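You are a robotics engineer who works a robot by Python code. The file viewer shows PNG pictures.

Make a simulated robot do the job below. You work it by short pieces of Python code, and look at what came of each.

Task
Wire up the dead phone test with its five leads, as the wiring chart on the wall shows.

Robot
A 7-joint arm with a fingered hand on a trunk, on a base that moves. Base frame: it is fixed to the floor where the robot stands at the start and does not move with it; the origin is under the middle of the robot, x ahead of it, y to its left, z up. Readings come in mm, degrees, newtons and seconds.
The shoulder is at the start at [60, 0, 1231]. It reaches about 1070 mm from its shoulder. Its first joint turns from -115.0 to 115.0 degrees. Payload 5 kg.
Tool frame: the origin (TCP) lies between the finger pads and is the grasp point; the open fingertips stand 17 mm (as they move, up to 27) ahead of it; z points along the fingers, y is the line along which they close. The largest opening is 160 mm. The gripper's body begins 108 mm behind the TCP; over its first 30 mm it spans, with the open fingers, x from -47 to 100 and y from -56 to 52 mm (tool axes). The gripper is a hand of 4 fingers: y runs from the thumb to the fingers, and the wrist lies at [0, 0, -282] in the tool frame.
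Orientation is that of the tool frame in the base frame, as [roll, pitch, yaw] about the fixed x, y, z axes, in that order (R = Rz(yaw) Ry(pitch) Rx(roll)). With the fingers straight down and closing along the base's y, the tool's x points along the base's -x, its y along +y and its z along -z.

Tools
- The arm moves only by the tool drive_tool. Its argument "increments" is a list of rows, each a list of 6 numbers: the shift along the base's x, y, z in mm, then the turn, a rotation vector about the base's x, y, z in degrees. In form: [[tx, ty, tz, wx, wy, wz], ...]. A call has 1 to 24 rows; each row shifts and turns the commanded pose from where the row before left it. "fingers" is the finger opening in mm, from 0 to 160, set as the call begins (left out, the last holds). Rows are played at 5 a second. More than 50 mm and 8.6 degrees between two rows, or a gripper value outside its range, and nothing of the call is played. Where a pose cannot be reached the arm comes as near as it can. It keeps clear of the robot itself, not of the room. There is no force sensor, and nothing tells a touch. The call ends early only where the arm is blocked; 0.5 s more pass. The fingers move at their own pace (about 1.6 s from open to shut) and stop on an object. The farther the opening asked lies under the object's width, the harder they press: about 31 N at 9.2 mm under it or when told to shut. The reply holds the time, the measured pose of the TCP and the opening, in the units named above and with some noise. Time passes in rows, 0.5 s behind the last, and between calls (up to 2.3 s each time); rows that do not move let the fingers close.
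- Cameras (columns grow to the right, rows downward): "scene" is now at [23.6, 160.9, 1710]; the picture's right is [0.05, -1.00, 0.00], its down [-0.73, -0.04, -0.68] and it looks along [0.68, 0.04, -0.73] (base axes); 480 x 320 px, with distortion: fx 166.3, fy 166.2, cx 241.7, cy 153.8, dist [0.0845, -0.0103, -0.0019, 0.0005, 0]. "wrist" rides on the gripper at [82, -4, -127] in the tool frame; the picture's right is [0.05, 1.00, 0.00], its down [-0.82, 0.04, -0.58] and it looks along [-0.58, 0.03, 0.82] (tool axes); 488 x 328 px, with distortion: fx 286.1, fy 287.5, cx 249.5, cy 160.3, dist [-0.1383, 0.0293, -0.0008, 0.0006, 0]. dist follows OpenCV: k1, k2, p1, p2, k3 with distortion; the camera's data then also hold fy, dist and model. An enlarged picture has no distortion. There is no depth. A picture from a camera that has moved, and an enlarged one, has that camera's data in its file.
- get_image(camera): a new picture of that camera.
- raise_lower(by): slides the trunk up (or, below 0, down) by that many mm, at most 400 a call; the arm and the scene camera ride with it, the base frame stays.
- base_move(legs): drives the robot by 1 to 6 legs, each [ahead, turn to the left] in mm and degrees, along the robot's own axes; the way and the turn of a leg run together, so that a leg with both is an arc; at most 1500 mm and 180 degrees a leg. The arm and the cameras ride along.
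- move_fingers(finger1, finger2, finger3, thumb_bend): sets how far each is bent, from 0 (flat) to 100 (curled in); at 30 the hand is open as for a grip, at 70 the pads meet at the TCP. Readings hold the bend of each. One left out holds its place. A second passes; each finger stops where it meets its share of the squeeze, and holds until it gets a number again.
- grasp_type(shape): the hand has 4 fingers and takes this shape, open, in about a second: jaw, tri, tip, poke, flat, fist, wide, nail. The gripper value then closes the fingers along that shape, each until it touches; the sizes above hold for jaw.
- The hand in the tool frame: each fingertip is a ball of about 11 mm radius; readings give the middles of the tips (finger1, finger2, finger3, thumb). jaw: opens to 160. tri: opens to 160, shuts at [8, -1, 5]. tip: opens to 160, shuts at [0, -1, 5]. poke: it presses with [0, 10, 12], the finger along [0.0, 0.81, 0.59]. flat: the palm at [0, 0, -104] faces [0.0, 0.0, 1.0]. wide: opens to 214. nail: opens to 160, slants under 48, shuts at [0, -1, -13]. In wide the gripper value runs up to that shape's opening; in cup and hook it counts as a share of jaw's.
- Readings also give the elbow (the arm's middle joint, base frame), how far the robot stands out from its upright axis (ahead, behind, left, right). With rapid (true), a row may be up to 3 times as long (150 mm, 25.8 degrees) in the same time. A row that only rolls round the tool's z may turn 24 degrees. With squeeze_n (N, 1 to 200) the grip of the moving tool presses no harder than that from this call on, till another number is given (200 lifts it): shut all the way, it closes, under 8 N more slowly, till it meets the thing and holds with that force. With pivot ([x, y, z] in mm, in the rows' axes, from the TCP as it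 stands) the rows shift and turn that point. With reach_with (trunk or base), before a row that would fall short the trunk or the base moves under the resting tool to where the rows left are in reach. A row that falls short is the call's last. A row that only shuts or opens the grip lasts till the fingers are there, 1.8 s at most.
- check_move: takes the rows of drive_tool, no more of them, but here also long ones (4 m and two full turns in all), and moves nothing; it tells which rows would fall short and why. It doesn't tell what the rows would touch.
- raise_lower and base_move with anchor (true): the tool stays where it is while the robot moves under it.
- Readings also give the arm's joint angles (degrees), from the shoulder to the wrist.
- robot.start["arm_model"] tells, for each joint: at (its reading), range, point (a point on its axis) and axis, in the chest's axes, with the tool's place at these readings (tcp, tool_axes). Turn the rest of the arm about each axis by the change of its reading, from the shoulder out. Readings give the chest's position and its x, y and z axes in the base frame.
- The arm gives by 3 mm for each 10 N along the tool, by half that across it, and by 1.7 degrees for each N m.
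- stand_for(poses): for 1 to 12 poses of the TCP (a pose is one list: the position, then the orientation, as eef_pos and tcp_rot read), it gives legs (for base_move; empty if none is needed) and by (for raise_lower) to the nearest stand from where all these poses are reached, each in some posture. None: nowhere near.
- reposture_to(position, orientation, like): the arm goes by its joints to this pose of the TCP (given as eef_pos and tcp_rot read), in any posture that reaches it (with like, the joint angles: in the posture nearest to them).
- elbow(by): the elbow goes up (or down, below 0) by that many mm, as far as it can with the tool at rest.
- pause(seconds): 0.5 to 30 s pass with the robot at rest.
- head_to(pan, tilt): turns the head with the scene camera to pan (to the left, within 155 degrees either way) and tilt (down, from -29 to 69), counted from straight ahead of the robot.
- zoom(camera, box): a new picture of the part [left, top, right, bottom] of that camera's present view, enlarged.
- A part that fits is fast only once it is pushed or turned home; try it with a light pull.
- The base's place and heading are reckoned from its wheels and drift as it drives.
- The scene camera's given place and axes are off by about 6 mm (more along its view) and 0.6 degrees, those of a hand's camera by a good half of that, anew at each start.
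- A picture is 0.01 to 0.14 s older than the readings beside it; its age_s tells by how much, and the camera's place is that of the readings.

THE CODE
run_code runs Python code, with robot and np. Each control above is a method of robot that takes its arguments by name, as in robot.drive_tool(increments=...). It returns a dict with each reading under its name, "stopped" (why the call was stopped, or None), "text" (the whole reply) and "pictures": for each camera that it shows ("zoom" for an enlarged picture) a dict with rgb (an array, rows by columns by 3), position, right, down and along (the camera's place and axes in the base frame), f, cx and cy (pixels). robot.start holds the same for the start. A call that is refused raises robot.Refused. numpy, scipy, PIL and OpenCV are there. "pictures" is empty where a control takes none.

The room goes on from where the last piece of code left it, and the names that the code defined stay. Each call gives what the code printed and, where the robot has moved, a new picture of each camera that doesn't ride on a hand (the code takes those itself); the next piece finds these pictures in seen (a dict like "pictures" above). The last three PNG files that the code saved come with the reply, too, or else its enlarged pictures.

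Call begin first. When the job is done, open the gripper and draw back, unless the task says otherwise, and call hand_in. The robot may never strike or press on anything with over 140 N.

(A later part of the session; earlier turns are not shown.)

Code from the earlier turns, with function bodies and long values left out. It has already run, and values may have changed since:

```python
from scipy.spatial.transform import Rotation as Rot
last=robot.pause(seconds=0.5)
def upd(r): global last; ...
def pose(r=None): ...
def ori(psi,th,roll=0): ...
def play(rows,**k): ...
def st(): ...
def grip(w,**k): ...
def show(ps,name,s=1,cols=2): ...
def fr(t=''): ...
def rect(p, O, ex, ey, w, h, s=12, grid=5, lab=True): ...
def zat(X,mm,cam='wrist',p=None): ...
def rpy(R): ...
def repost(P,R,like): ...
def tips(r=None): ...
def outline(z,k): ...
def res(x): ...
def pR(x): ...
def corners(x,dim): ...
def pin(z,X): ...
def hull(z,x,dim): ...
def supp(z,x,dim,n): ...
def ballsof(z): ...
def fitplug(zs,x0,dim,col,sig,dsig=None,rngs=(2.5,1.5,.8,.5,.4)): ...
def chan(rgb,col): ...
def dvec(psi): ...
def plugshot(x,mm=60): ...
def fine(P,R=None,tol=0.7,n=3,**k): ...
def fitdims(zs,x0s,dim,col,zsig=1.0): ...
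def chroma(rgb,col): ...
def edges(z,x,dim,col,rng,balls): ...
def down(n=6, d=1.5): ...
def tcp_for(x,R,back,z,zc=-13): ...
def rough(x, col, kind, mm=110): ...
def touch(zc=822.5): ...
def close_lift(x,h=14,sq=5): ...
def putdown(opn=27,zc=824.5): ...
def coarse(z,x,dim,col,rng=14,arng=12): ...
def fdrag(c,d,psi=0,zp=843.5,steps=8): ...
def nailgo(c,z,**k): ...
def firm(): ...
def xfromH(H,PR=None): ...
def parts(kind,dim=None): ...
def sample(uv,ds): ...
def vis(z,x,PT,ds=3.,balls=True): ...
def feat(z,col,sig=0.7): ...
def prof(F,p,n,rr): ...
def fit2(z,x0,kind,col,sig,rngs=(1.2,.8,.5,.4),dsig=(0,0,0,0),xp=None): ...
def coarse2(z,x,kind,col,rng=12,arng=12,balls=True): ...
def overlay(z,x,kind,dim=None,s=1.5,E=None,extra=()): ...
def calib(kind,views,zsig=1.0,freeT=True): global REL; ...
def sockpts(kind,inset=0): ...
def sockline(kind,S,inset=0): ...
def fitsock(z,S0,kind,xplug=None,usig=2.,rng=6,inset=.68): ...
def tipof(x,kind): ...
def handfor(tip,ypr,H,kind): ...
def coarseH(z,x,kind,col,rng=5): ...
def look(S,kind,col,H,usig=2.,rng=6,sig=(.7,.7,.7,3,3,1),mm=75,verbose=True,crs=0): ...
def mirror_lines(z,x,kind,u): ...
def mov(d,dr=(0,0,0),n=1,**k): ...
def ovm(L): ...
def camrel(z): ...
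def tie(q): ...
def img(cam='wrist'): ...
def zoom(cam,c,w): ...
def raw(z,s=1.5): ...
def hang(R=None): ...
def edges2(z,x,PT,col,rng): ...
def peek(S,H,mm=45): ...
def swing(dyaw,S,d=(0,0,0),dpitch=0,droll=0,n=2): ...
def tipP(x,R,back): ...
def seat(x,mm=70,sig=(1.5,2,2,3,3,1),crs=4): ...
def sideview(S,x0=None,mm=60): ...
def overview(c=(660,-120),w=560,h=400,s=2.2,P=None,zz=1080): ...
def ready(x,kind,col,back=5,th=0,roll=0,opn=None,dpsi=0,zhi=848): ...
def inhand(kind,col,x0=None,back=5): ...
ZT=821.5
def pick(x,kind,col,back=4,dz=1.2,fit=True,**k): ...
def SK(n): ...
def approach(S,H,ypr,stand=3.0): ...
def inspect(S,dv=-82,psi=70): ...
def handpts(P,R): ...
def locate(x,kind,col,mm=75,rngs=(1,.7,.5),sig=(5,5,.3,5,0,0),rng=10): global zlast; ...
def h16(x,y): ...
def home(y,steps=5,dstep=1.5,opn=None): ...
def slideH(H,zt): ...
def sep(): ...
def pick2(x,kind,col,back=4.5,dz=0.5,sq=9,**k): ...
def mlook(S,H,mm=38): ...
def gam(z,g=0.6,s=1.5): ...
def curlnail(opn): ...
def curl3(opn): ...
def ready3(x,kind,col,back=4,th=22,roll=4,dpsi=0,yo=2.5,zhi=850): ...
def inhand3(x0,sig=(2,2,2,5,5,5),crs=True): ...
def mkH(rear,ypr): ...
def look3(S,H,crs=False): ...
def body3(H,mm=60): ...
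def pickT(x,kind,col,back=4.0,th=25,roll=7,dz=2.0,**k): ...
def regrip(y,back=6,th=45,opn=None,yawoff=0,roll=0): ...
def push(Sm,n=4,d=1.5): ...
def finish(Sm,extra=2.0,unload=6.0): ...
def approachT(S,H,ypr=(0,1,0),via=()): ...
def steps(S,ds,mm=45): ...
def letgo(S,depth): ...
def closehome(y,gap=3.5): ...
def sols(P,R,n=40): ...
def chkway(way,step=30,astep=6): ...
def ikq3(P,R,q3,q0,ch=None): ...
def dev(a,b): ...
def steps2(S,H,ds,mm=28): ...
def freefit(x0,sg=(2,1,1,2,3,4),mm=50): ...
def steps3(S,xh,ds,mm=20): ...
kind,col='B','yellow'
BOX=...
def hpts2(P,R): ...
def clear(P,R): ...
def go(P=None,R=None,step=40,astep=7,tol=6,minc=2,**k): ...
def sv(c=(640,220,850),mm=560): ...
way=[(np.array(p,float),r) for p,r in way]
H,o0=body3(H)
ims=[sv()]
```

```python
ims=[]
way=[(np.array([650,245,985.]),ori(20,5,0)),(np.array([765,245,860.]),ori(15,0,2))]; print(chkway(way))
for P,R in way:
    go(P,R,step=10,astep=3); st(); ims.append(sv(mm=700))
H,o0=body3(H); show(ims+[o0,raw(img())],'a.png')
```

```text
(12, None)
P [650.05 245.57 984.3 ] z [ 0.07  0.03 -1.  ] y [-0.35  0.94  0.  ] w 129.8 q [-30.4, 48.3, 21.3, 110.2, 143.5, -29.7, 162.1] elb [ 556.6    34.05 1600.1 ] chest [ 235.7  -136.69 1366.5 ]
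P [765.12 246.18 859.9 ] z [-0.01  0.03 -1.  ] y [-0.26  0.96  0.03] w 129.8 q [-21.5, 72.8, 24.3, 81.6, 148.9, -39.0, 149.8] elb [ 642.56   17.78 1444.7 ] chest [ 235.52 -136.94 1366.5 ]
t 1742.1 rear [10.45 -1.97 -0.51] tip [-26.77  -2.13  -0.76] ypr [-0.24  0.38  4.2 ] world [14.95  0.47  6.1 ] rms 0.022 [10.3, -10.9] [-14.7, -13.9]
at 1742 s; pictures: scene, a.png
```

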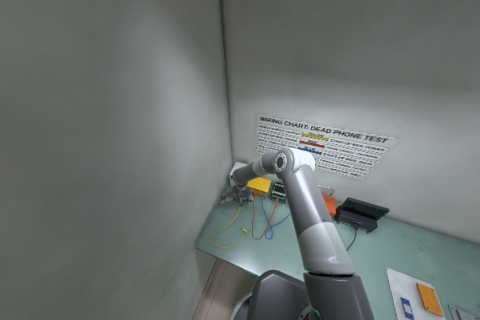

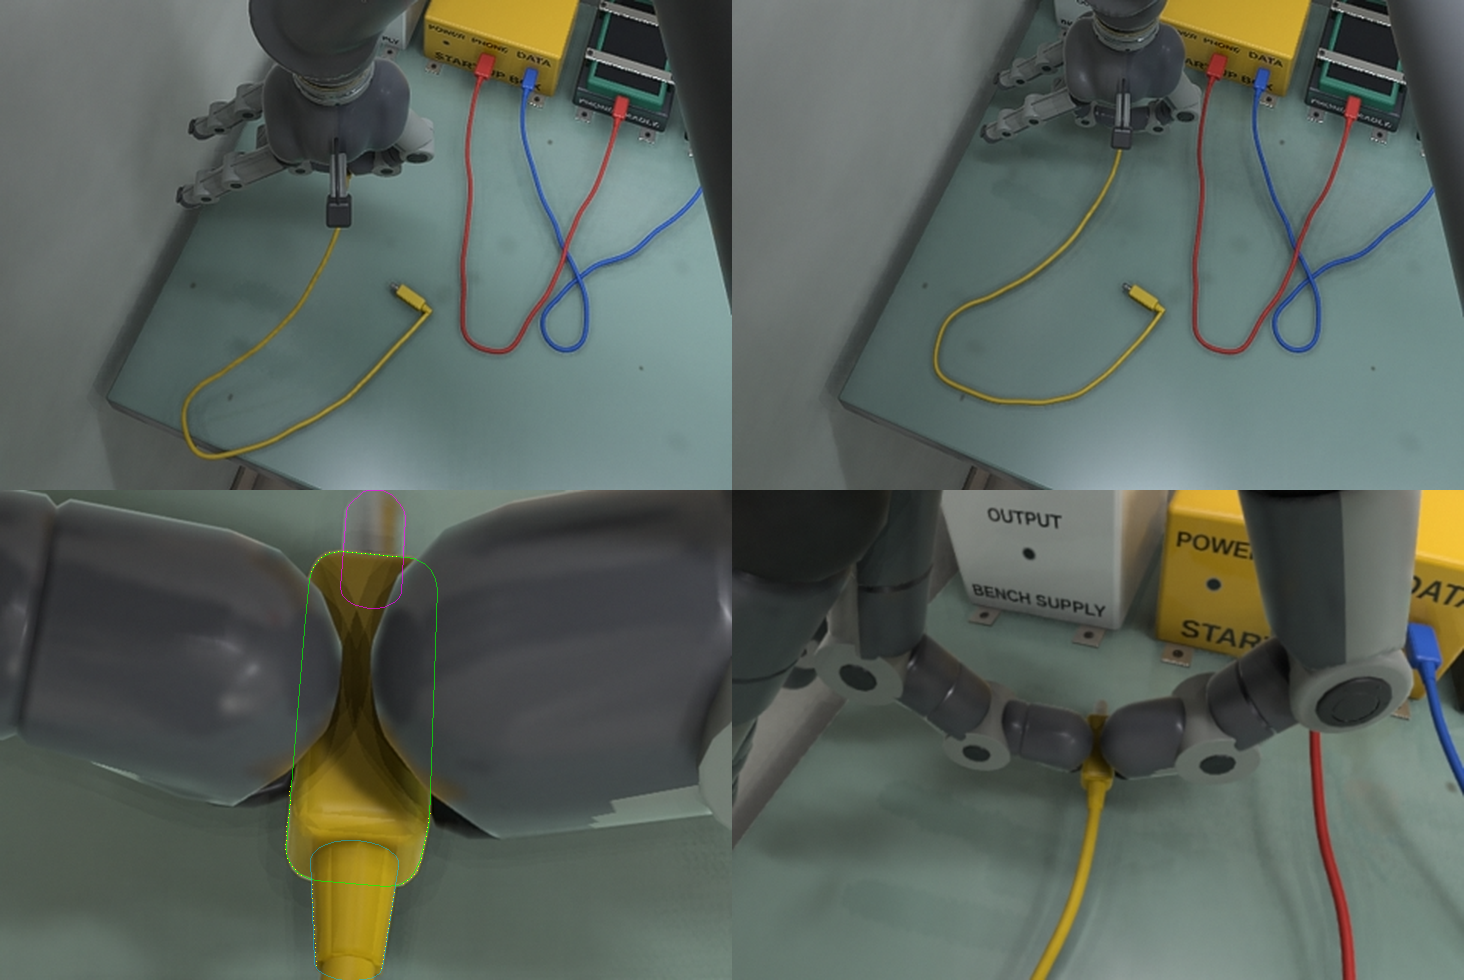

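```python
go([765,245,836],ori(12,0,1),step=8); touch(825.5); grip(23,squeeze_n=200); play([[0,0,8,0,0,0]]*3)
go([750,235,890],ori(15,0,0)); x1,rms,o=locate([755,243,0,8,0,0],kind,col); print(x1,rms)
go([620,150,1000],ori(20,0,0))
P=np.array([620,150,1000.]); R=ori(20,0,0)
upd(robot.raise_lower(by=-150,anchor=True)); st()
q,e=ikq3(P,R,35,[0,45,35,105,-50,45,-60]); print(q,e); repost(P,R,q); st()
p,r=overview(c=(680,240),w=360,h=420,s=2.4,P=[570,200,1040]); show([r,raw(p)],'a.png'); show([o],'b.png')
```

```text
touch z 827.7 roll 1.3
[754.15 240.7  827.28   1.87   0.     0.  ] 0.027117601996544886
P [ 620.98  151.85 1003.2 ] z [-0.01  0.01 -1.  ] y [-0.34  0.94  0.01] w 23.1 q [0.3, 26.2, 47.8, 123.1, 164.3, -49.3, 149.5] elb [ 491.55 -108.93 1554.  ] chest [ 235.07 -136.06 1216.3 ]
[-10.26  22.35  35.   123.73 -32.02  45.84 -62.89] 3.690700605564137e-26
P [620.57 149.04 999.3 ] z [-0.  0. -1.] y [-0.34  0.94  0.  ] w 23.0 q [-10.4, 22.3, 34.9, 123.7, -31.7, 45.8, -63.1] elb [ 466.93  -83.45 1561.6 ] chest [ 235.17 -135.77 1216.3 ]
at 1762 s; pictures: scene, a.png, b.png
```

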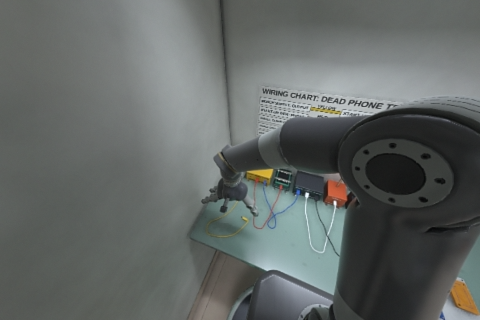

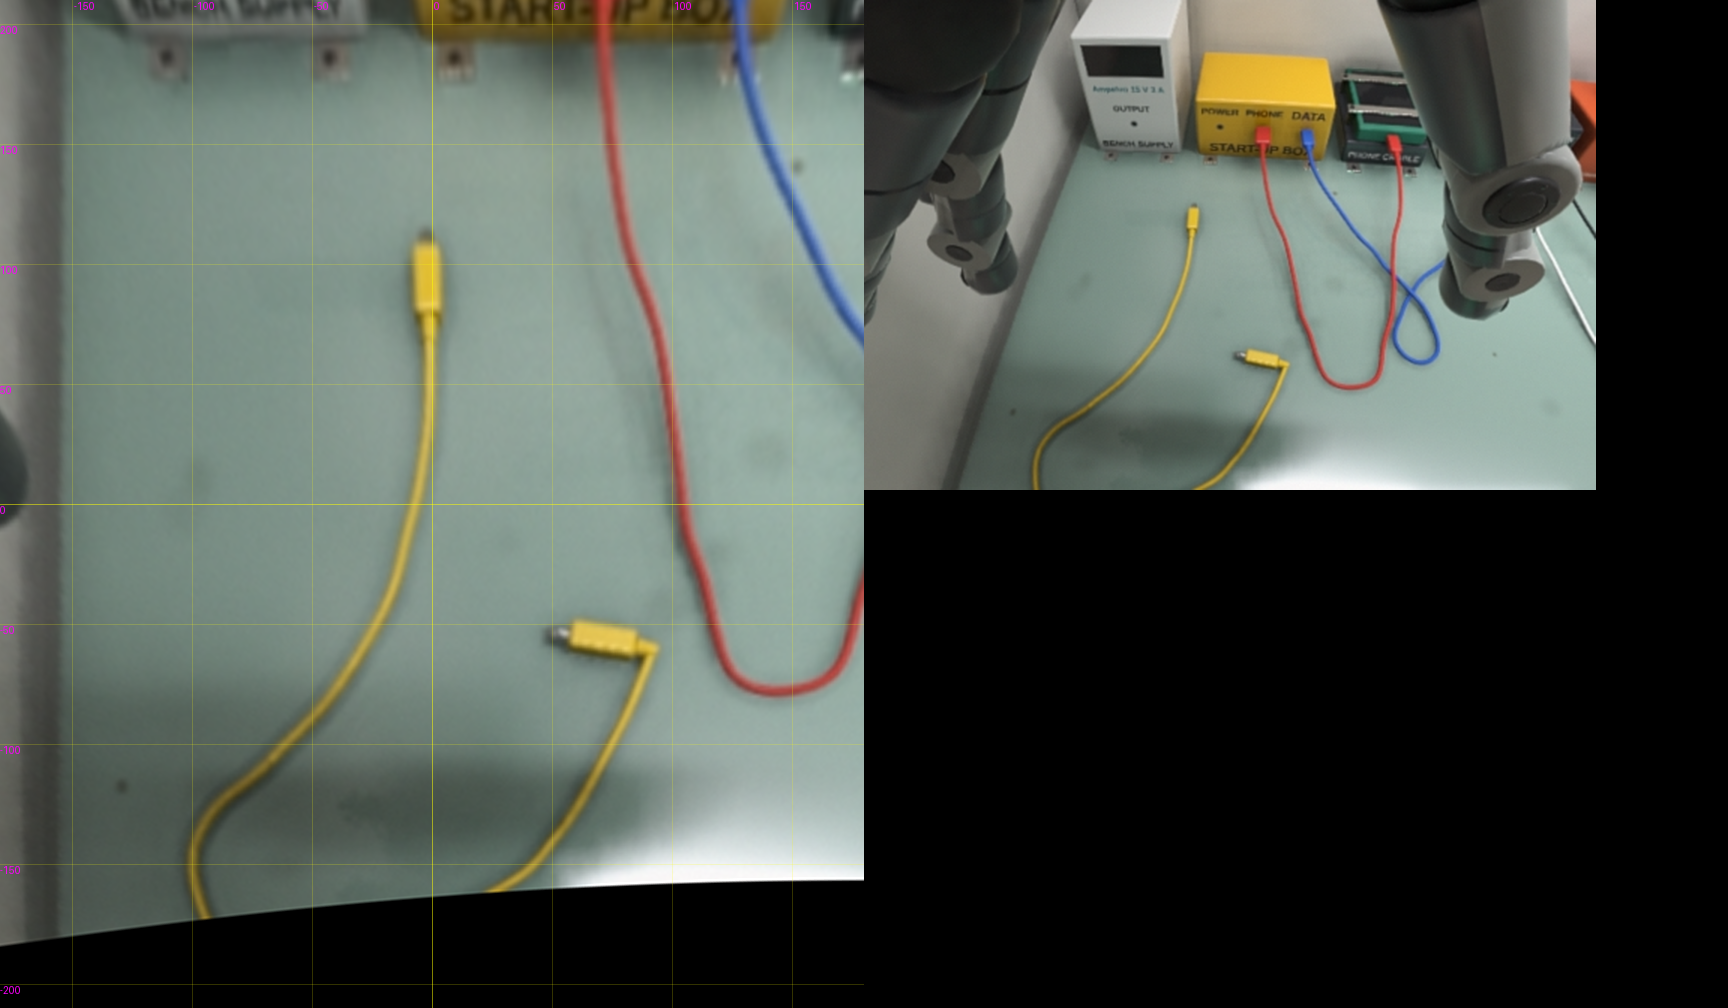

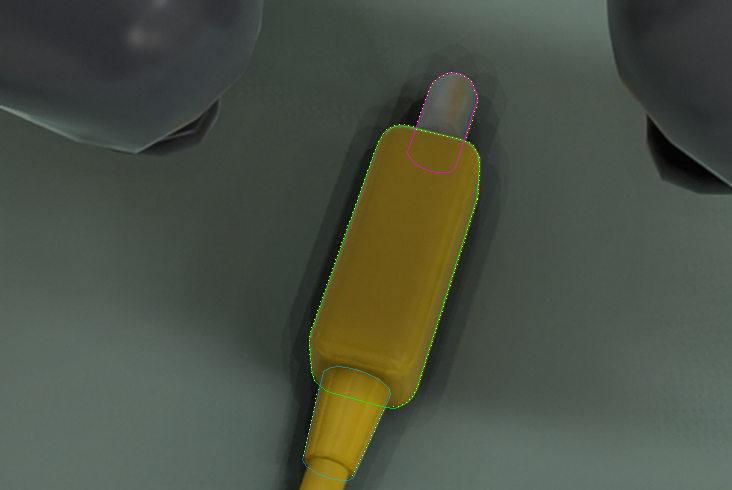

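```python
go([700,240,1030],ori(0,35,0)); p1=img()
go([760,245,900],ori(0,30,0)); p2=img()
a=rect(p1,[996,380,1050],[0,-1,0],[0,0,1],160,200,4,10); b=rect(p2,[867.5,320,900],[0,-1,0],[0,0,1],160,200,4,10)
show([a,b],'a.png'); show([raw(p1),raw(p2)],'b.png'); st()
```

```text
P [759.46 247.22 903.6 ] z [ 0.5   0.   -0.87] y [-0.  1. -0.] w 159.0 q [-43.1, 42.1, 8.1, 111.2, -88.1, 32.1, 23.1] elb [ 502.35   64.85 1476.4 ] chest [ 235.26 -135.8  1216.3 ]
at 1765 s; pictures: scene, a.png, b.png
```

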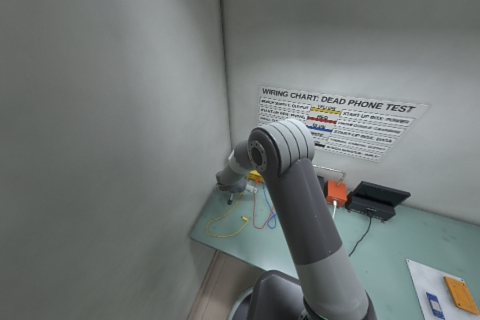

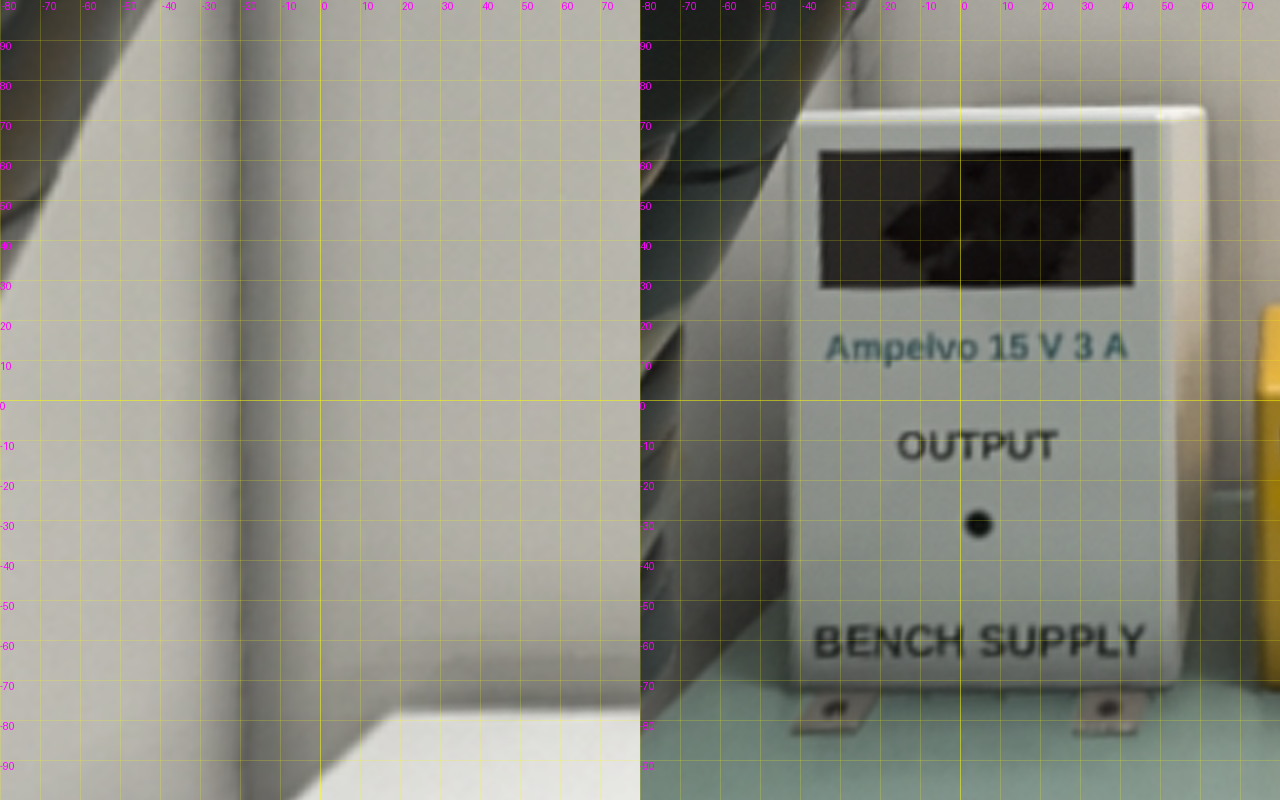

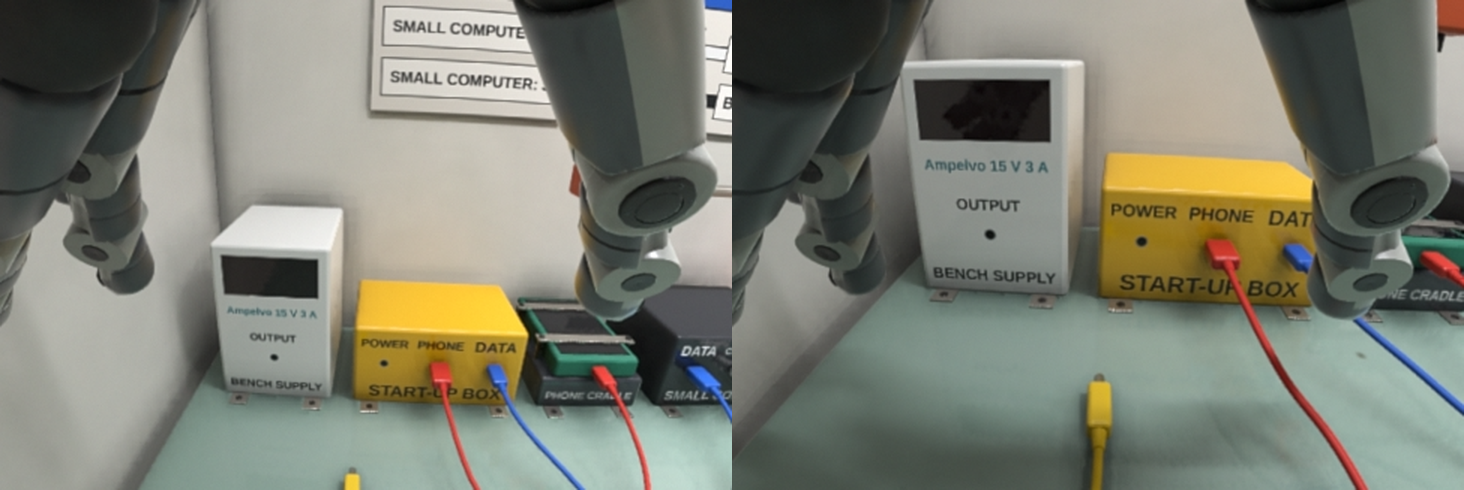

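```python
WALL=400.5; BOX['sup']=([867.5,266,820],[990,363,972])
grip(22,squeeze_n=200); go([740,235,900],ori(2,25,5)); st()
Hh=mkH([7.5,-2,-3.0],[0,-23.5,-2]); Ssup=np.array([867.5,315.3,867.3])
way=[handfor([790,245,860],(2,1,3),Hh,kind),handfor([800,265,875],(3,0,30),Hh,kind),handfor([815,300,872],(3,0,53),Hh,kind),handfor(Ssup+[3,0,0],(3,0,53),Hh,kind)]
print(chkway(way)); P,R=way[-1]; print(P,R[:,2],R[:,1])
ft=np.array([[30,126,-16],[0,10,-11],[-30,126,-16],[0,-15,-13.5],[16,-61.5,-55.5],[13,-37.5,-22]]); print(P+ft@R.T-Ssup); sols(P,R,30)
```

```text
P [740.24 234.43 896.9 ] z [ 0.42  0.1  -0.9 ] y [-0.04  1.    0.09] w 21.6 q [-38.3, 39.5, 9.4, 116.2, -89.3, 22.1, 27.4] elb [ 505.88   39.96 1489.3 ] chest [ 235.1  -135.64 1216.3 ]
(13, None)
[841.33 314.72 869.08] [ 0.36  0.77 -0.53] [-0.03  0.57  0.82]
[[-63.68  67.6  106.54]
 [-30.41  -3.33  15.75]
 [ -7.7   50.91 120.27]
 [-30.56 -19.58  -3.41]
 [-59.16 -74.15 -23.07]
 [-45.06 -35.4  -20.34]]
[-33.  59.  -7. 104. -30. -58.  19.] [ 592.   55. 1381.]
[-18.  60.  11. 104. -34. -46.   3.] [ 628.  -18. 1378.]
[ -9.  62.  22. 104. -35. -39. -10.] [ 648.  -67. 1365.]
[  2.  68.  36. 104. -32. -30. -28.] [ 666. -127. 1334.]
[  8.  72.  42. 104. -27. -26. -42.] [ 672. -159. 1310.]
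[ 14.  78.  51. 104. -14. -21. -65.] [ 675. -197. 1272.]
[  22.   90.   62.  104.   18.  -20. -111.] [ 668. -245. 1201.]
[  25.   97.   68.  104.   35.  -24. -134.] [ 657. -264. 1153.]
[  27.  103.   73.  104.   43.  -28. -146.] [ 646. -272. 1118.]
[ 24. 150. 114. 104.  61. -67. 169.] [ 497. -186.  888.]
[-21.  59.   7. 104. 121.  49. 160.] [ 622.   -3. 1381.]
[  8.  72.  43. 104. 141.  25. 124.] [ 672. -162. 1307.]
[ 12.  75.  48. 104. 148.  23. 113.] [ 674. -183. 1288.]
[ 16.  80.  53. 104. 161.  20.  96.] [ 675. -208. 1259.]
[  24.   95.   66.  104. -161.   22.   41.] [ 661. -259. 1168.]
[  29.  111.   78.  104. -146.   34.    5.] [ 627. -277. 1072.]
[  31.  121.   85.  104. -145.   42.  -11.] [ 598. -271. 1014.]
[  23.  152.  116.  104. -157.   69.  -50.] [ 491. -178.  883.]
at 1769 s; pictures: scene
```

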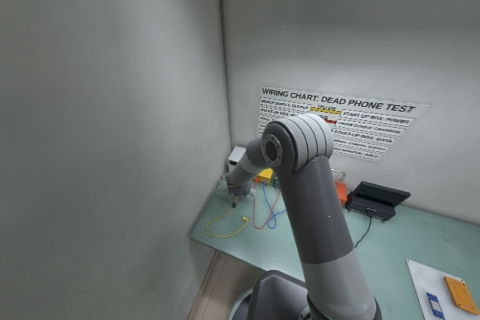

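```python
grip(11,squeeze_n=200); upd(robot.move_fingers(finger1=0,finger3=0)); fr()
for t,yp in (([790,245,885],(2,1,3)),([795,255,890],(3,0,20)),([800,265,885],(3,0,38)),([815,295,880],(3,0,54)),(Ssup-[25,3,-3],(3,0,54))):
    P,R=handfor(t,yp,Hh,kind); go(P,R,step=10,astep=3); st()
print(tips())
z=zat(Ssup,50); S2,r2,n=fitsock(z,Ssup,kind,None,2,8); print(S2,r2,n)
show([overlay(z,xfromH(Hh,z['pose']),kind,extra=[sockline(kind,S2)]),gam(z),raw(img()),raw(zat([800,320,900],330,'scene'))],'a.png')
```

```text
fingers 132.5 [[29.9, 125.9, -15.8], [0.2, 16.4, -11.7], [-30.4, 123.7, -13.4], [0.2, -17.9, -13.9]] [0.0, 72.0, 1.0, 58.0]
P [760.38 247.12 884.6 ] z [ 0.41  0.1  -0.91] y [-0.04  1.    0.09] w 132.5 q [-36.5, 42.9, 10.6, 111.5, -85.2, 22.6, 21.5] elb [ 525.51   43.87 1472.3 ] chest [ 234.91 -135.9  1216.3 ]
P [767.36 254.81 890.2 ] z [ 0.38  0.36 -0.85] y [-0.05  0.93  0.37] w 132.5 q [-14.8, 45.1, 27.3, 117.3, -136.5, 18.4, 66.3] elb [ 579.04  -44.55 1465.5 ] chest [ 235.1  -135.96 1216.3 ]
P [769.54 263.89 887.5 ] z [ 0.37  0.61 -0.7 ] y [-0.04  0.77  0.64] w 132.5 q [16.4, 67.7, 54.5, 120.7, -163.7, 31.4, 61.8] elb [ 654.75 -208.85 1339.  ] chest [ 235.26 -137.38 1215.2 ]
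P [786.66 294.45 881.1 ] z [ 0.36  0.78 -0.51] y [-0.03  0.56  0.83] w 132.5 q [31.9, 101.5, 69.3, 115.3, -163.5, 31.4, 31.3] elb [ 633.53 -302.43 1129.6 ] chest [ 235.42 -137.54 1218.9 ]
P [813.56 311.63 871.6 ] z [ 0.36  0.78 -0.51] y [-0.03  0.56  0.83] w 132.5 q [29.7, 105.9, 72.8, 109.4, -156.7, 31.4, 21.5] elb [ 636.08 -285.58 1101.4 ] chest [ 235.8  -137.67 1217.1 ]
[[776.24 378.27 977.25]
 [808.67 311.76 891.14]
 [833.39 361.83 987.76]
 [808.89 290.85 863.87]]
[874.4  316.24 865.38] 0.024304826269182032 120
at 1778 s; pictures: scene, a.png
```

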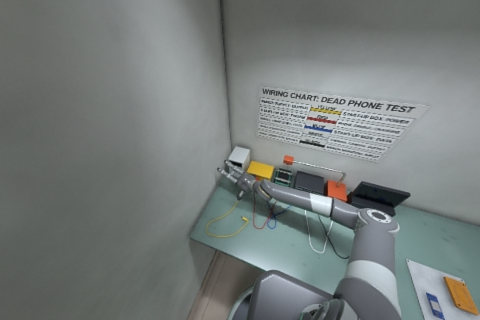

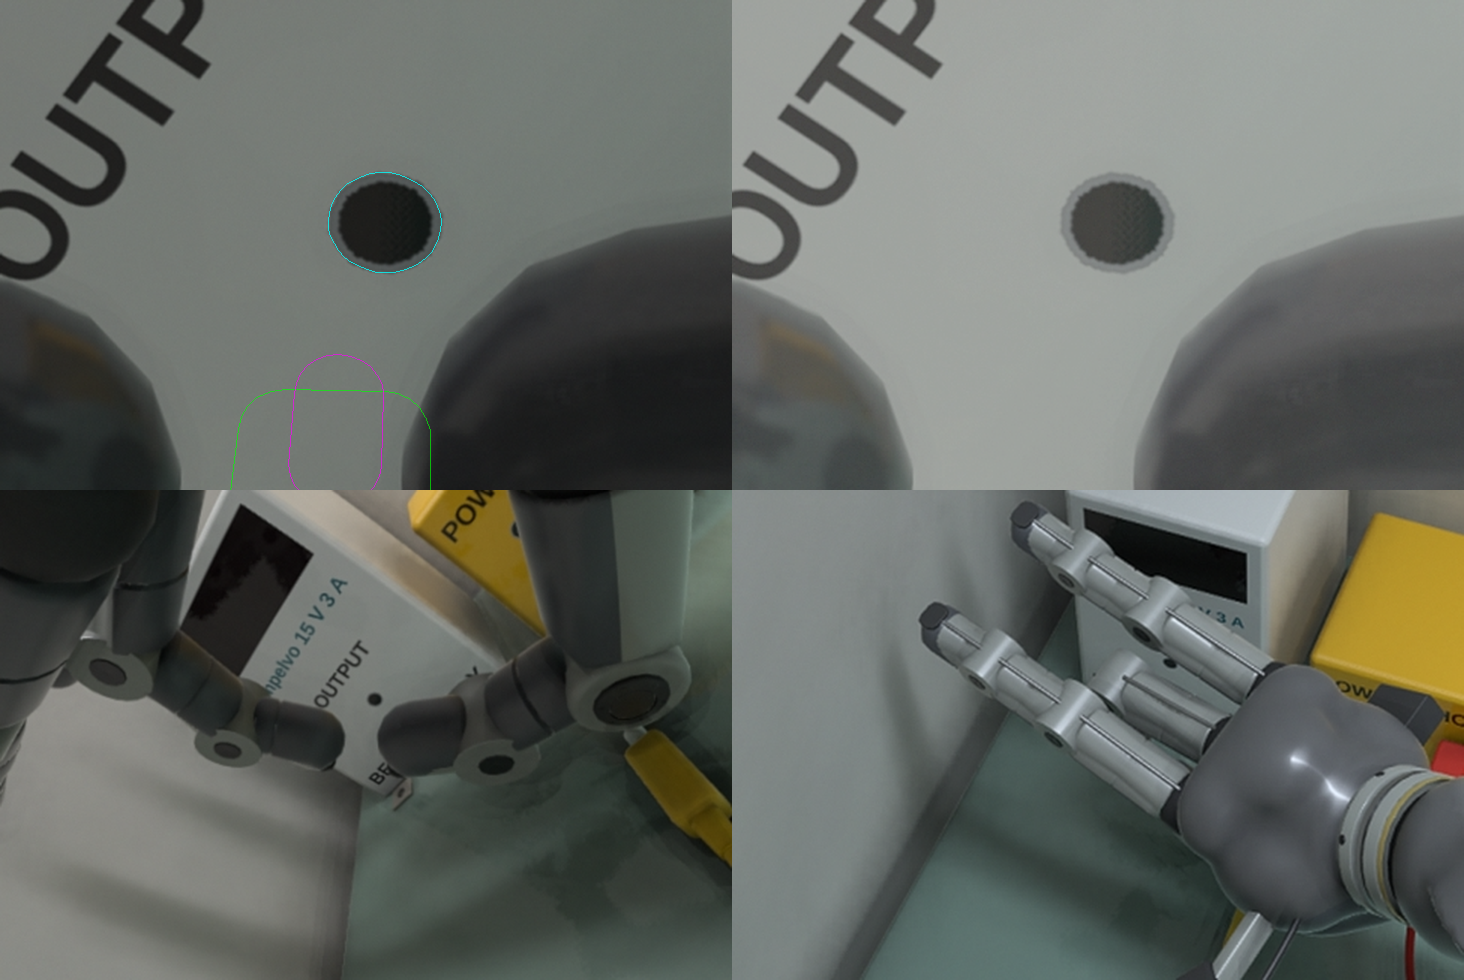

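```python
for t,yp in ((Ssup-[28,5,-18],(3,0,54)),([815,285,900],(3,0,54)),([800,260,900],(3,0,38)),([795,250,900],(3,0,20)),([780,243,895],(2,1,3))):
    P,R=handfor(t,yp,Hh,kind); go(P,R,step=12,astep=4)
st(); grip(21.5,squeeze_n=200)
x1,rms,o=locate(x1,kind,col); print(x1,rms)
H=pickT(x1,kind,col,back=4.0,th=24,roll=6.5,dz=2.0); st()
```

```text
P [751.71 244.52 894.1 ] z [ 0.41  0.1  -0.91] y [-0.04  0.99  0.09] w 132.5 q [4.3, 68.6, 64.8, 113.2, -126.6, 72.1, 4.0] elb [ 665.3  -128.36 1345.6 ] chest [ 235.96 -137.83 1217.  ]
[753.84 241.22 825.48   1.64   0.     0.  ] 0.03244999359900964
loc [753.15 241.64 827.6    1.77   0.     0.  ] 0.03182214017433224
loc [752.57 242.13 827.75   1.56   0.     0.  ] 0.035850180535768085 off [-0.36  0.52]
touch z 823.1 roll 6.5
shut nail 4.0 [[30.5, 109.3, -2.9], [0.0, 12.7, -11.7], [-29.9, 105.6, -0.9], [-0.3, -16.7, -13.8]] [15.0, 74.0, 18.0, 86.0]
lift nail 3.2 [[30.1, 103.6, 1.4], [0.0, 10.2, -11.0], [-30.1, 100.1, 1.8], [-0.3, -16.7, -13.8]] [20.0, 74.0, 23.0, 86.0]
in hand rear [ 7.31 -1.7  -3.99] tip [-27.01  -3.53  10.32] ypr [ -3.06 -22.6   -5.57] world [754.03 242.59 838.38  -1.32   1.01   2.07] rms 0.027 sep 26.9 dz -2.8
full nail 1.3 [[29.8, 101.1, 2.6], [0.0, 10.2, -11.0], [-29.9, 101.1, 1.0], [0.0, -15.1, -12.9]] [22.0, 74.0, 22.0, 86.0]
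full nail 1.4 [[29.9, 95.3, 3.0], [0.0, 10.2, -11.0], [-30.0, 93.7, 4.3], [0.0, -15.1, -12.9]] [27.0, 74.0, 27.0, 60.0]
flat fingers 129.5 [[30.1, 125.9, -16.5], [0.0, 10.2, -11.0], [-29.6, 125.8, -15.8], [0.0, -15.1, -12.9]] [0.0, 74.0, 0.0, 60.0]
t 1796.1 rear [ 7.42 -1.53 -3.54] tip [-26.89  -2.95  10.85] ypr [ -2.38 -22.74  -4.6 ] world [-0.48  0.84  2.76] rms 0.031 [10.2, -11.0] [-15.1, -12.9]
P [761.9  244.09 851.  ] z [ 0.4   0.11 -0.91] y [-0.03  0.99  0.11] w 129.5 q [3.8, 73.3, 61.6, 110.7, -130.9, 69.5, 6.5] elb [ 669.66 -127.28 1309.6 ] chest [ 235.67 -137.42 1218.2 ]
at 1796 s; pictures: scene, a.png
```

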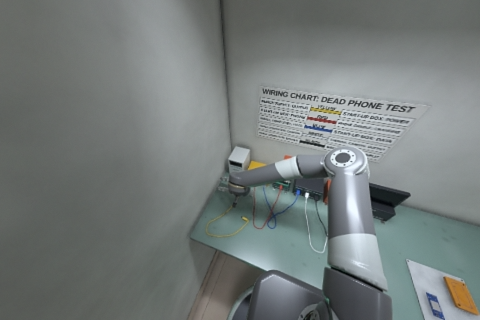

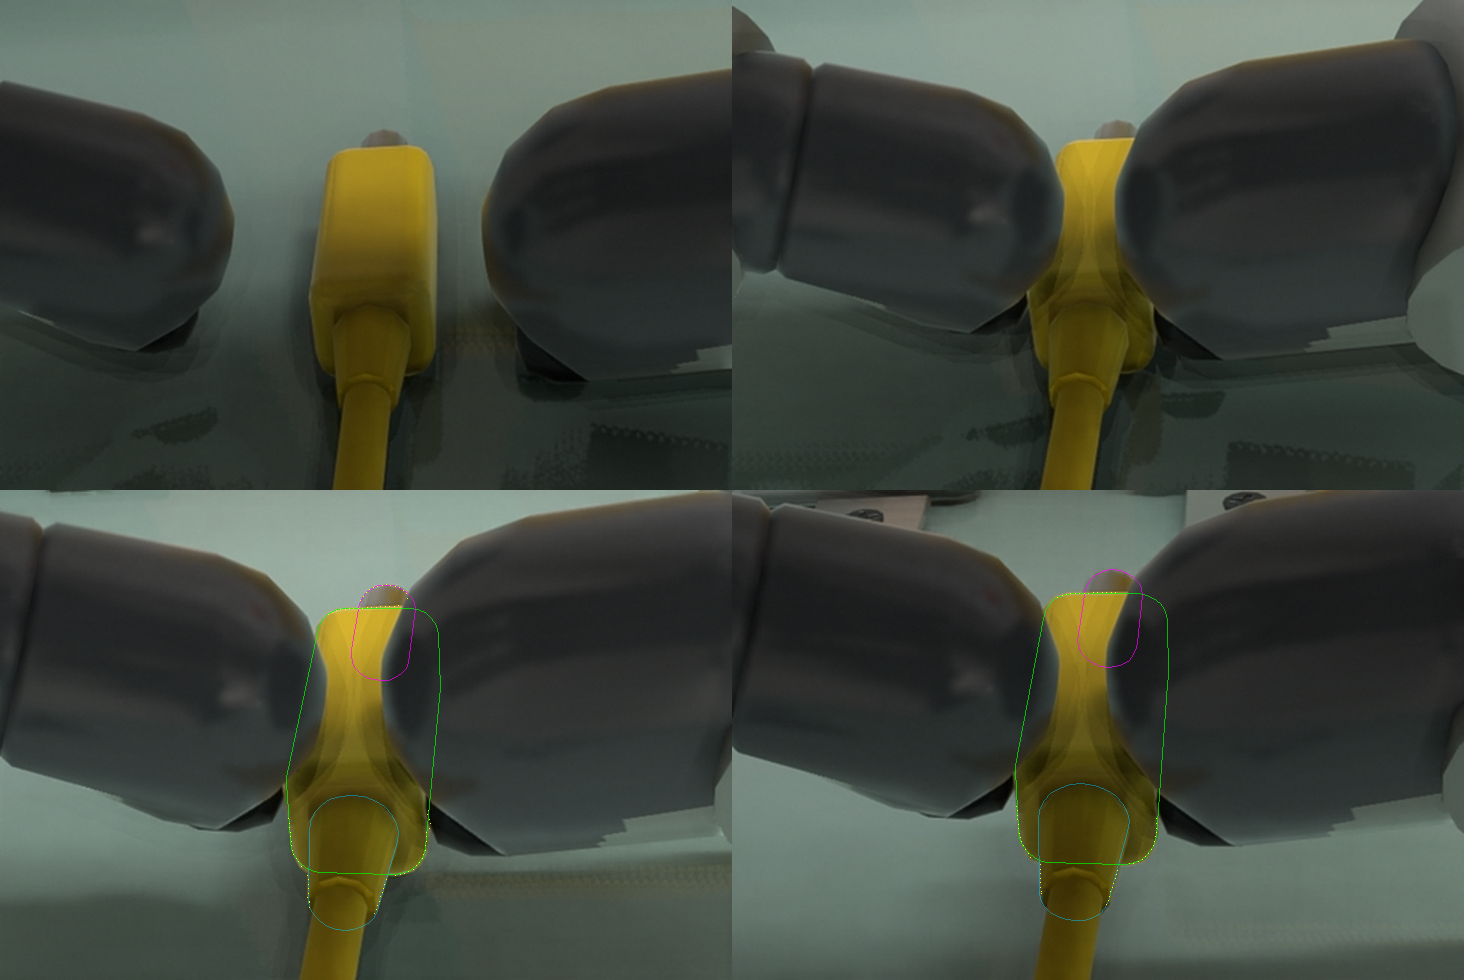

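```python
def margins(P=None,R=None):
    if P is None: P,R=pose()
    ft=np.array(last['fingertips']); ty=ft[3][1]; T=P+ft@R.T; k=P+R@np.array([16,ty-46.5,-55.5])
    return 'wall %.1f bench %.1f f3 %s'%(WALL-T[0][1]-11,k[2]-15-ZT,T[2].round(0))
def planB(tip,yaw,pit,H,r=54):
    rel=Rot.from_matrix(np.diag([-1,1,-1.])@H[1]).as_euler('ZYX',degrees=True)[2]
    return handfor(tip,(yaw,pit,r+rel*.92),H,kind)
S=np.array([868.,314.2,867.2])
print(margins(*planB(S+[3,0,0],2,0,H)))
for t,r in (([795,250,880],12),([800,265,885],36),([815,295,878],54)):
    go(*planB(t,2,0,H,r),step=10,astep=4); H,o=body3(H)
go(*planB(S-[20,0,0],2,0,H),step=8,astep=3); H,o=body3(H); print(margins()); st()
S2,z2,oo=mlook(S,H,44); show([o,oo[0],gam(z2),raw(img())],'a.png')
```

```text
wall 5.0 bench 8.2 f3 [856. 370. 986.]
t 1797.3 rear [ 7.41 -1.52 -3.47] tip [-26.92  -2.84  10.88] ypr [ -2.19 -22.68  -4.47] world [1.98 0.19 8.09] rms 0.025 [10.2, -11.0] [-15.1, -12.9]
t 1799.0 rear [ 7.41 -1.56 -3.4 ] tip [-26.9   -2.85  10.98] ypr [ -2.15 -22.72  -2.69] world [ 2.12 -0.07 33.56] rms 0.033 [10.2, -11.0] [-15.1, -12.9]
t 1800.5 rear [ 7.42 -1.53 -3.39] tip [-26.86  -2.66  11.07] ypr [ -1.88 -22.86  -3.09] world [ 2.42  0.59 50.99] rms 0.022 [10.2, -11.0] [-15.1, -12.9]
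t 1801.8 rear [ 7.46 -1.55 -3.33] tip [-26.87  -2.68  11.05] ypr [ -1.88 -22.72  -3.01] world [ 1.73 -0.06 51.41] rms 0.028 [10.2, -11.0] [-15.1, -12.9]
wall 5.0 bench 7.9 f3 [833. 369. 985.]
P [816.88 314.64 868.2 ] z [ 0.36  0.76 -0.54] y [-0.05  0.59  0.81] w 129.5 q [27.3, 102.7, 71.5, 108.4, -157.2, 31.7, 23.7] elb [ 645.24 -276.4  1121.1 ] chest [ 235.77 -137.45 1217.9 ]
TCP [816.88 314.64 868.2 ] hand [-16.   14.5  56.3] sock [872.84 314.86 866.18] 120 tip-sock (fixed H) [-26.82  -0.56   0.66] ypr [ 1.73 -0.06 51.41] f3 [832.74 369.03 985.42]
at 1802 s; pictures: scene, a.png
```

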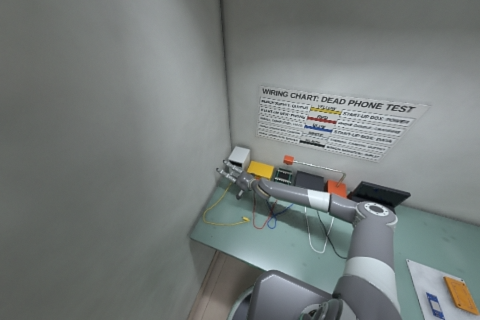

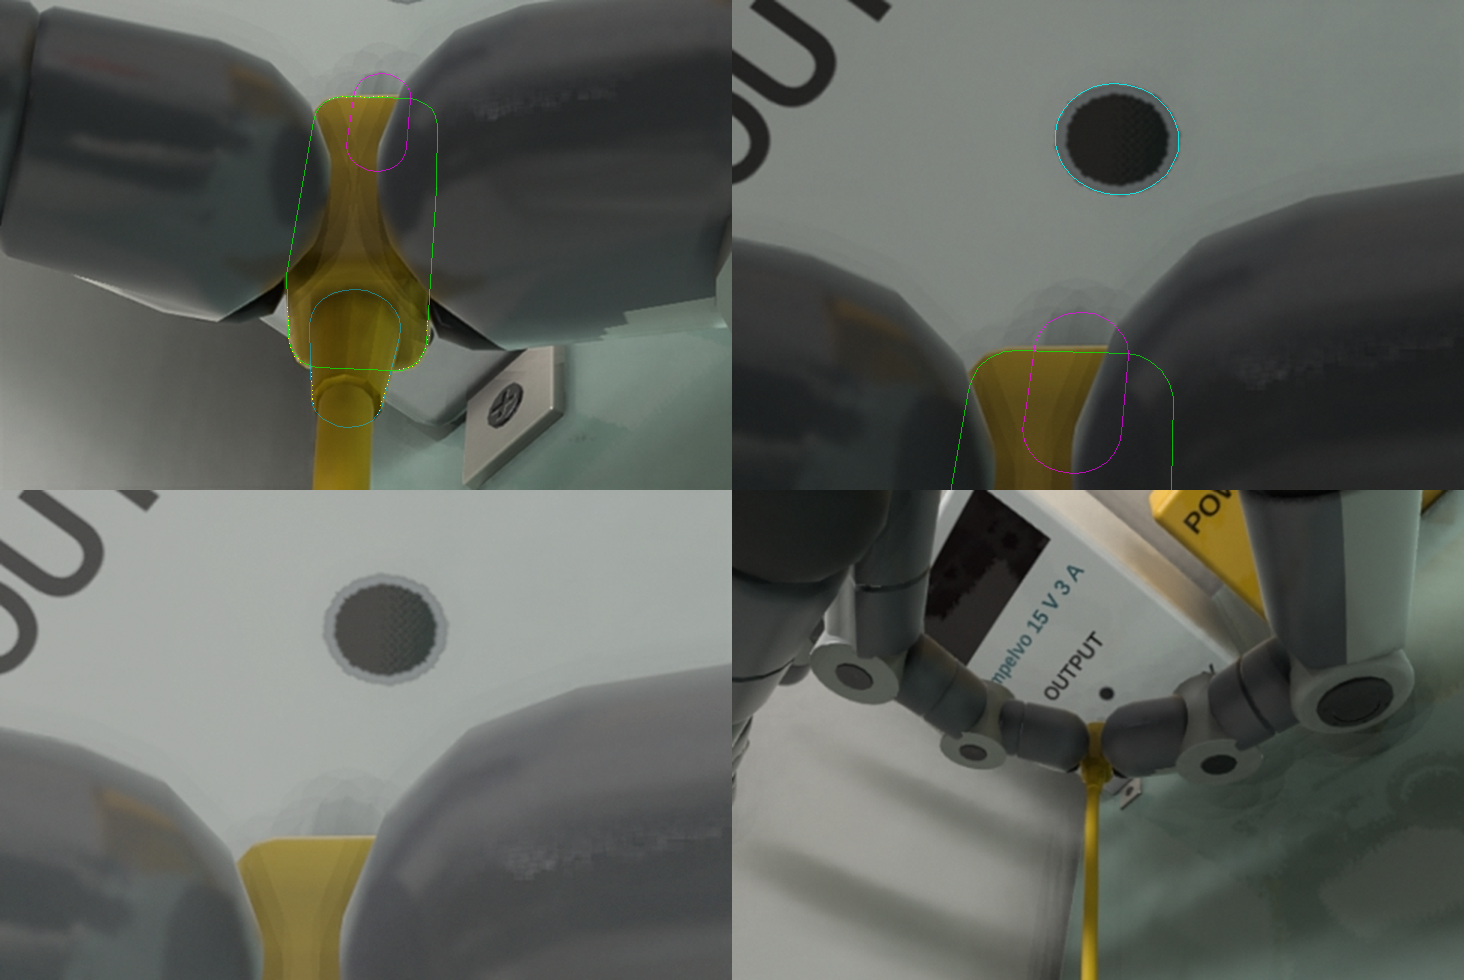

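```python
def lookB(S,H,mm=30,U0=None):
    U0=S[0] if U0 is None else U0
    x0=xfromH(H); z=zat(.5*(S+tipof(x0,kind)),mm); x2=xfromH(H,z['pose'])
    S2,r2,n=fitsock(z,S,kind,x2,3,3); d=S2-z['position']; S3=z['position']+d*(U0-z['position'][0])/d[0]
    print('TCP',pose()[0],'size-u %.1f'%S2[0],'sock',S3,n,'tip-sock',tipof(x2,kind)-S3,'ypr',x2[3:],'ray',(d/d[0]).round(2),margins())
    return S3,z,[overlay(z,x2,kind,extra=[sockline(kind,S2)]),gam(z,.6)]
S,z,oo=lookB(np.array([868,313.3,867.4]),H,44)
d=S-[6,0,0]-tipof(xfromH(H),kind); print(d); mov(d,n=4); H,o=body3(H)
S,z,oo=lookB(S,H,30); show(oo+[o],'a.png')
```

```text
TCP [816.88 314.64 868.2 ] size-u 873.2 sock [868.   312.74 867.48] 120 tip-sock [-21.98   1.56  -0.64] ypr [ 1.73 -0.06 51.41] ray [ 1.    0.44 -0.27] wall 5.0 bench 7.9 f3 [833. 369. 985.]
[15.98 -1.56  0.64]
t 1803.1 rear [ 7.46 -1.6  -3.22] tip [-26.9   -2.72  11.06] ypr [ -1.87 -22.56  -3.27] world [ 1.6   0.14 51.11] rms 0.030 [10.2, -11.0] [-15.1, -12.9]
TCP [833.2  312.06 868.5 ] size-u 872.0 sock [868.   312.33 867.52] 70 tip-sock [-5.62 -0.65 -0.37] ypr [ 1.6   0.14 51.11] ray [ 1.   0.5 -0.3] wall 7.5 bench 8.2 f3 [849. 367. 986.]
at 1803 s; pictures: scene, a.png
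```

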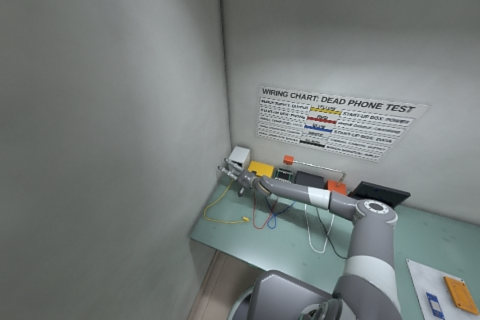

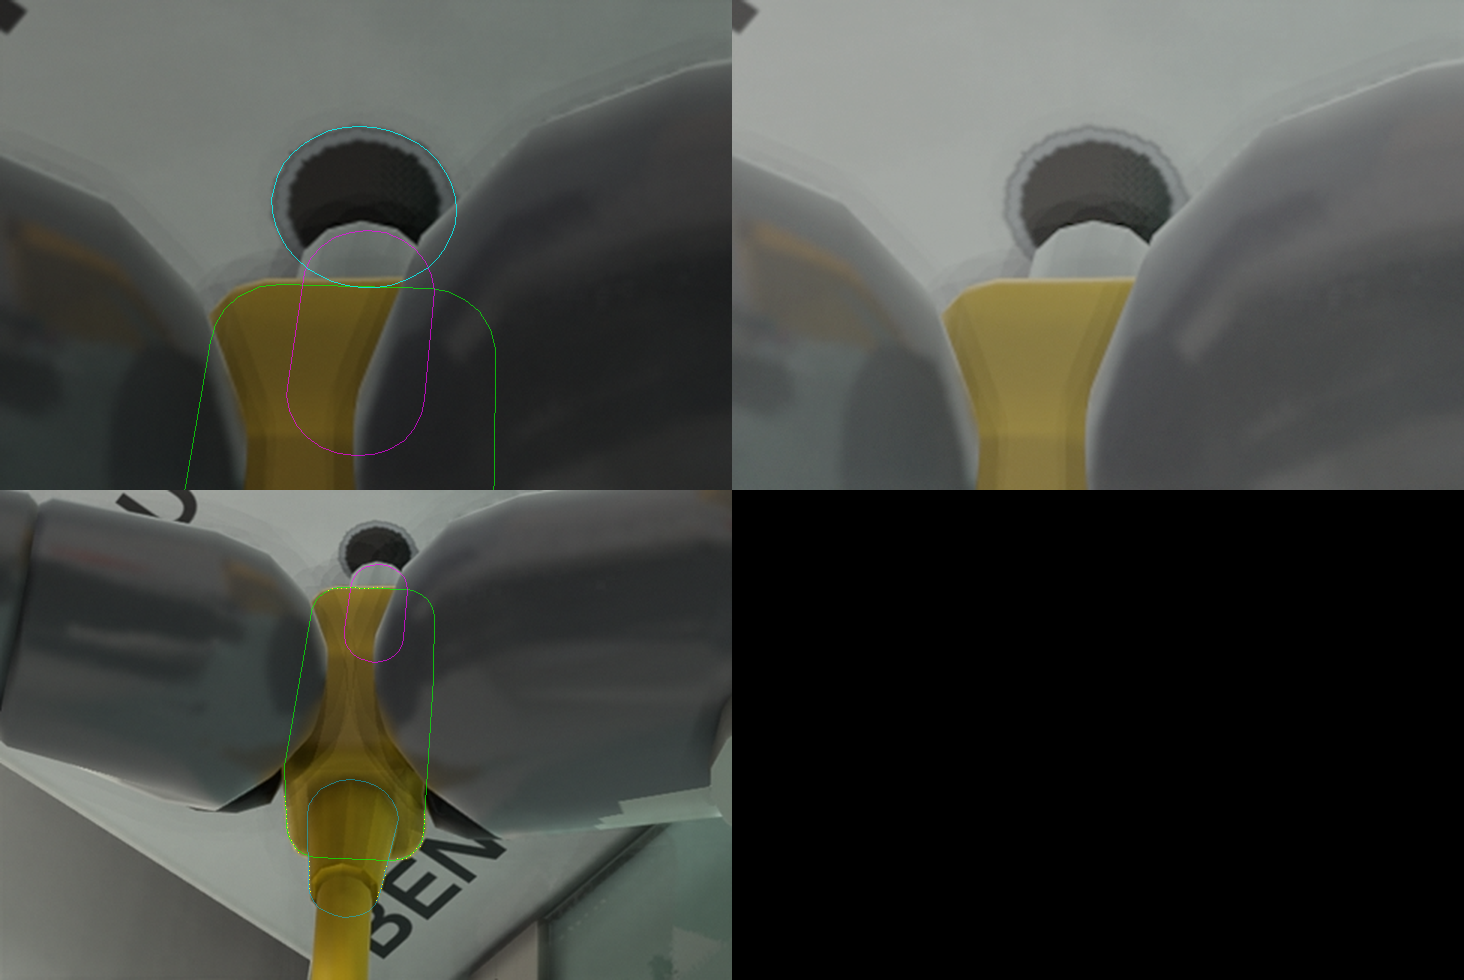

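```python
ims=[]
for d in ([2.5,0.65,-0.1],[1.5,0,0]):
    mov(d); S_,z,oo=lookB(S,H,22); ims+=[oo[0],gam(z,.5)]
show(ims,'a.png')
```

```text
TCP [837.65 312.79 868.6 ] size-u 873.2 sock [868.   311.75 868.2 ] 61 tip-sock [-1.16  0.66 -0.94] ypr [ 1.6   0.14 51.11] ray [ 1.   0.5 -0.3] wall 6.8 bench 8.3 f3 [853. 367. 986.]
TCP [837.78 312.53 866.5 ] size-u 871.3 sock [868.   312.   865.93] 59 tip-sock [-1.04  0.16 -0.78] ypr [ 1.6   0.14 51.11] ray [ 1.    0.51 -0.3 ] wall 7.1 bench 6.2 f3 [853. 367. 984.]
at 1804 s; pictures: scene, a.png
```

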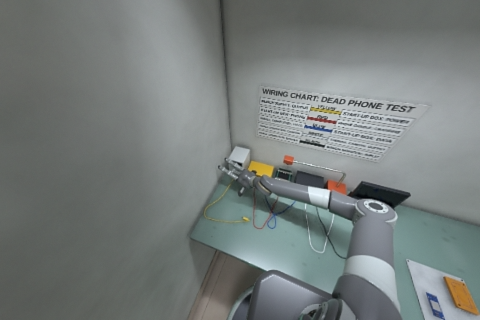

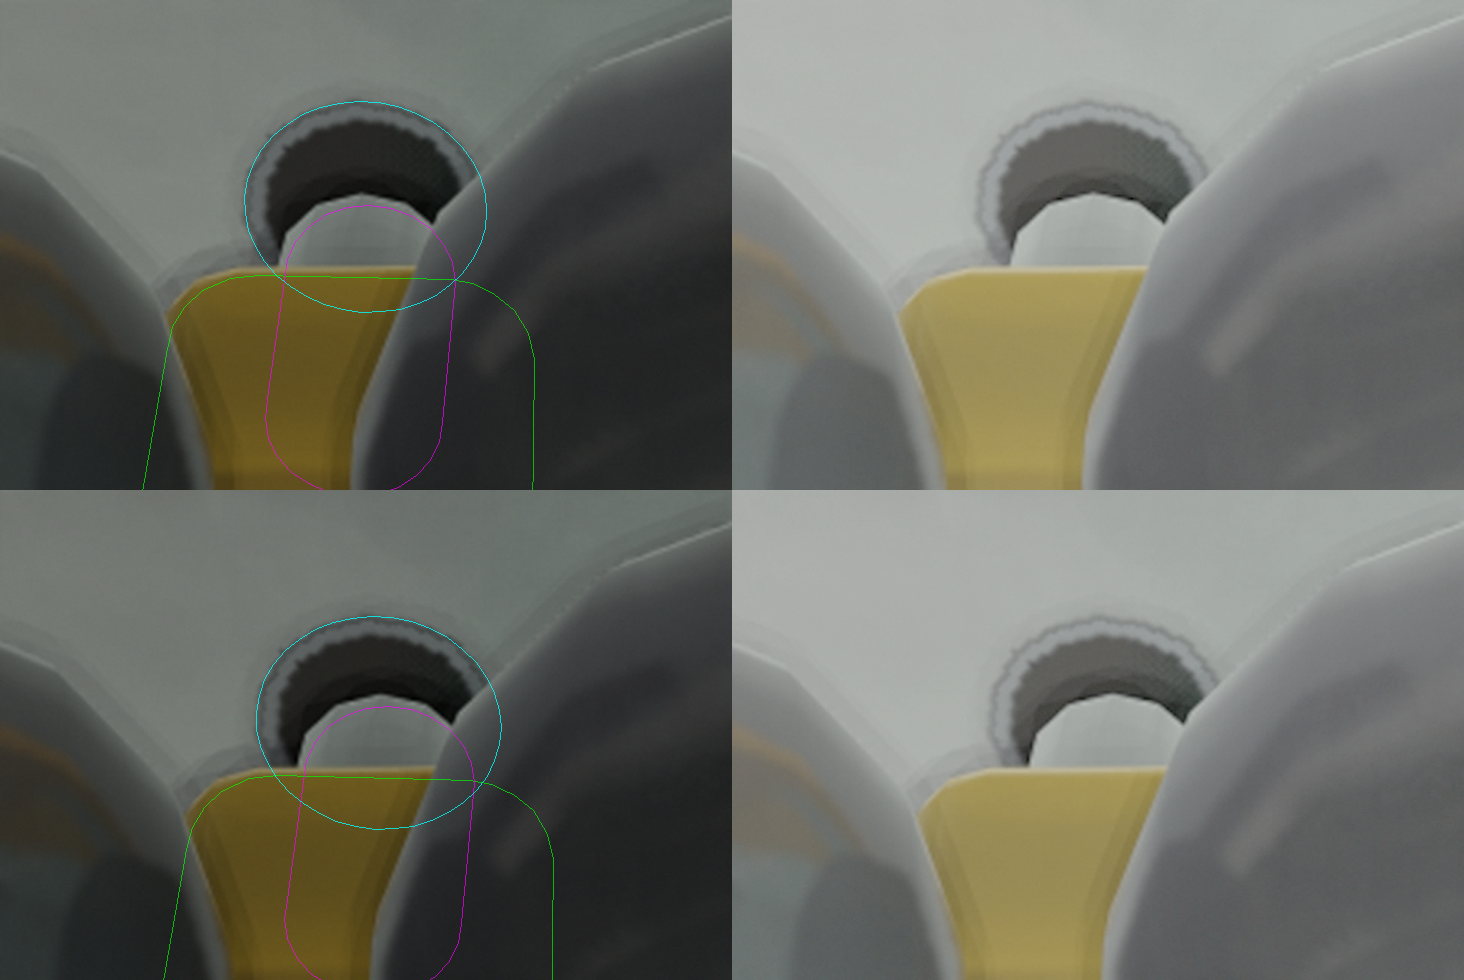

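```python
ims=[]
for d in ([1.3,0.1,0.15],[1.3,0,0]):
    mov(d); S_,z,oo=lookB(S,H,22); ims+=[oo[0],gam(z,.5)]
show(ims,'a.png')
```

```text
TCP [839.27 312.57 868.8 ] size-u 870.7 sock [868.   311.84 868.03] 51 tip-sock [ 0.45  0.36 -0.58] ypr [ 1.6   0.14 51.11] ray [ 1.    0.51 -0.31] wall 7.0 bench 8.5 f3 [855. 367. 986.]
TCP [838.82 315.35 868.2 ] size-u 869.5 sock [868.   314.98 866.78] 44 tip-sock [ 0.01 -0.    0.07] ypr [ 1.6   0.14 51.11] ray [ 1.    0.51 -0.31] wall 4.3 bench 7.9 f3 [854. 370. 985.]
at 1805 s; pictures: scene, a.png
```

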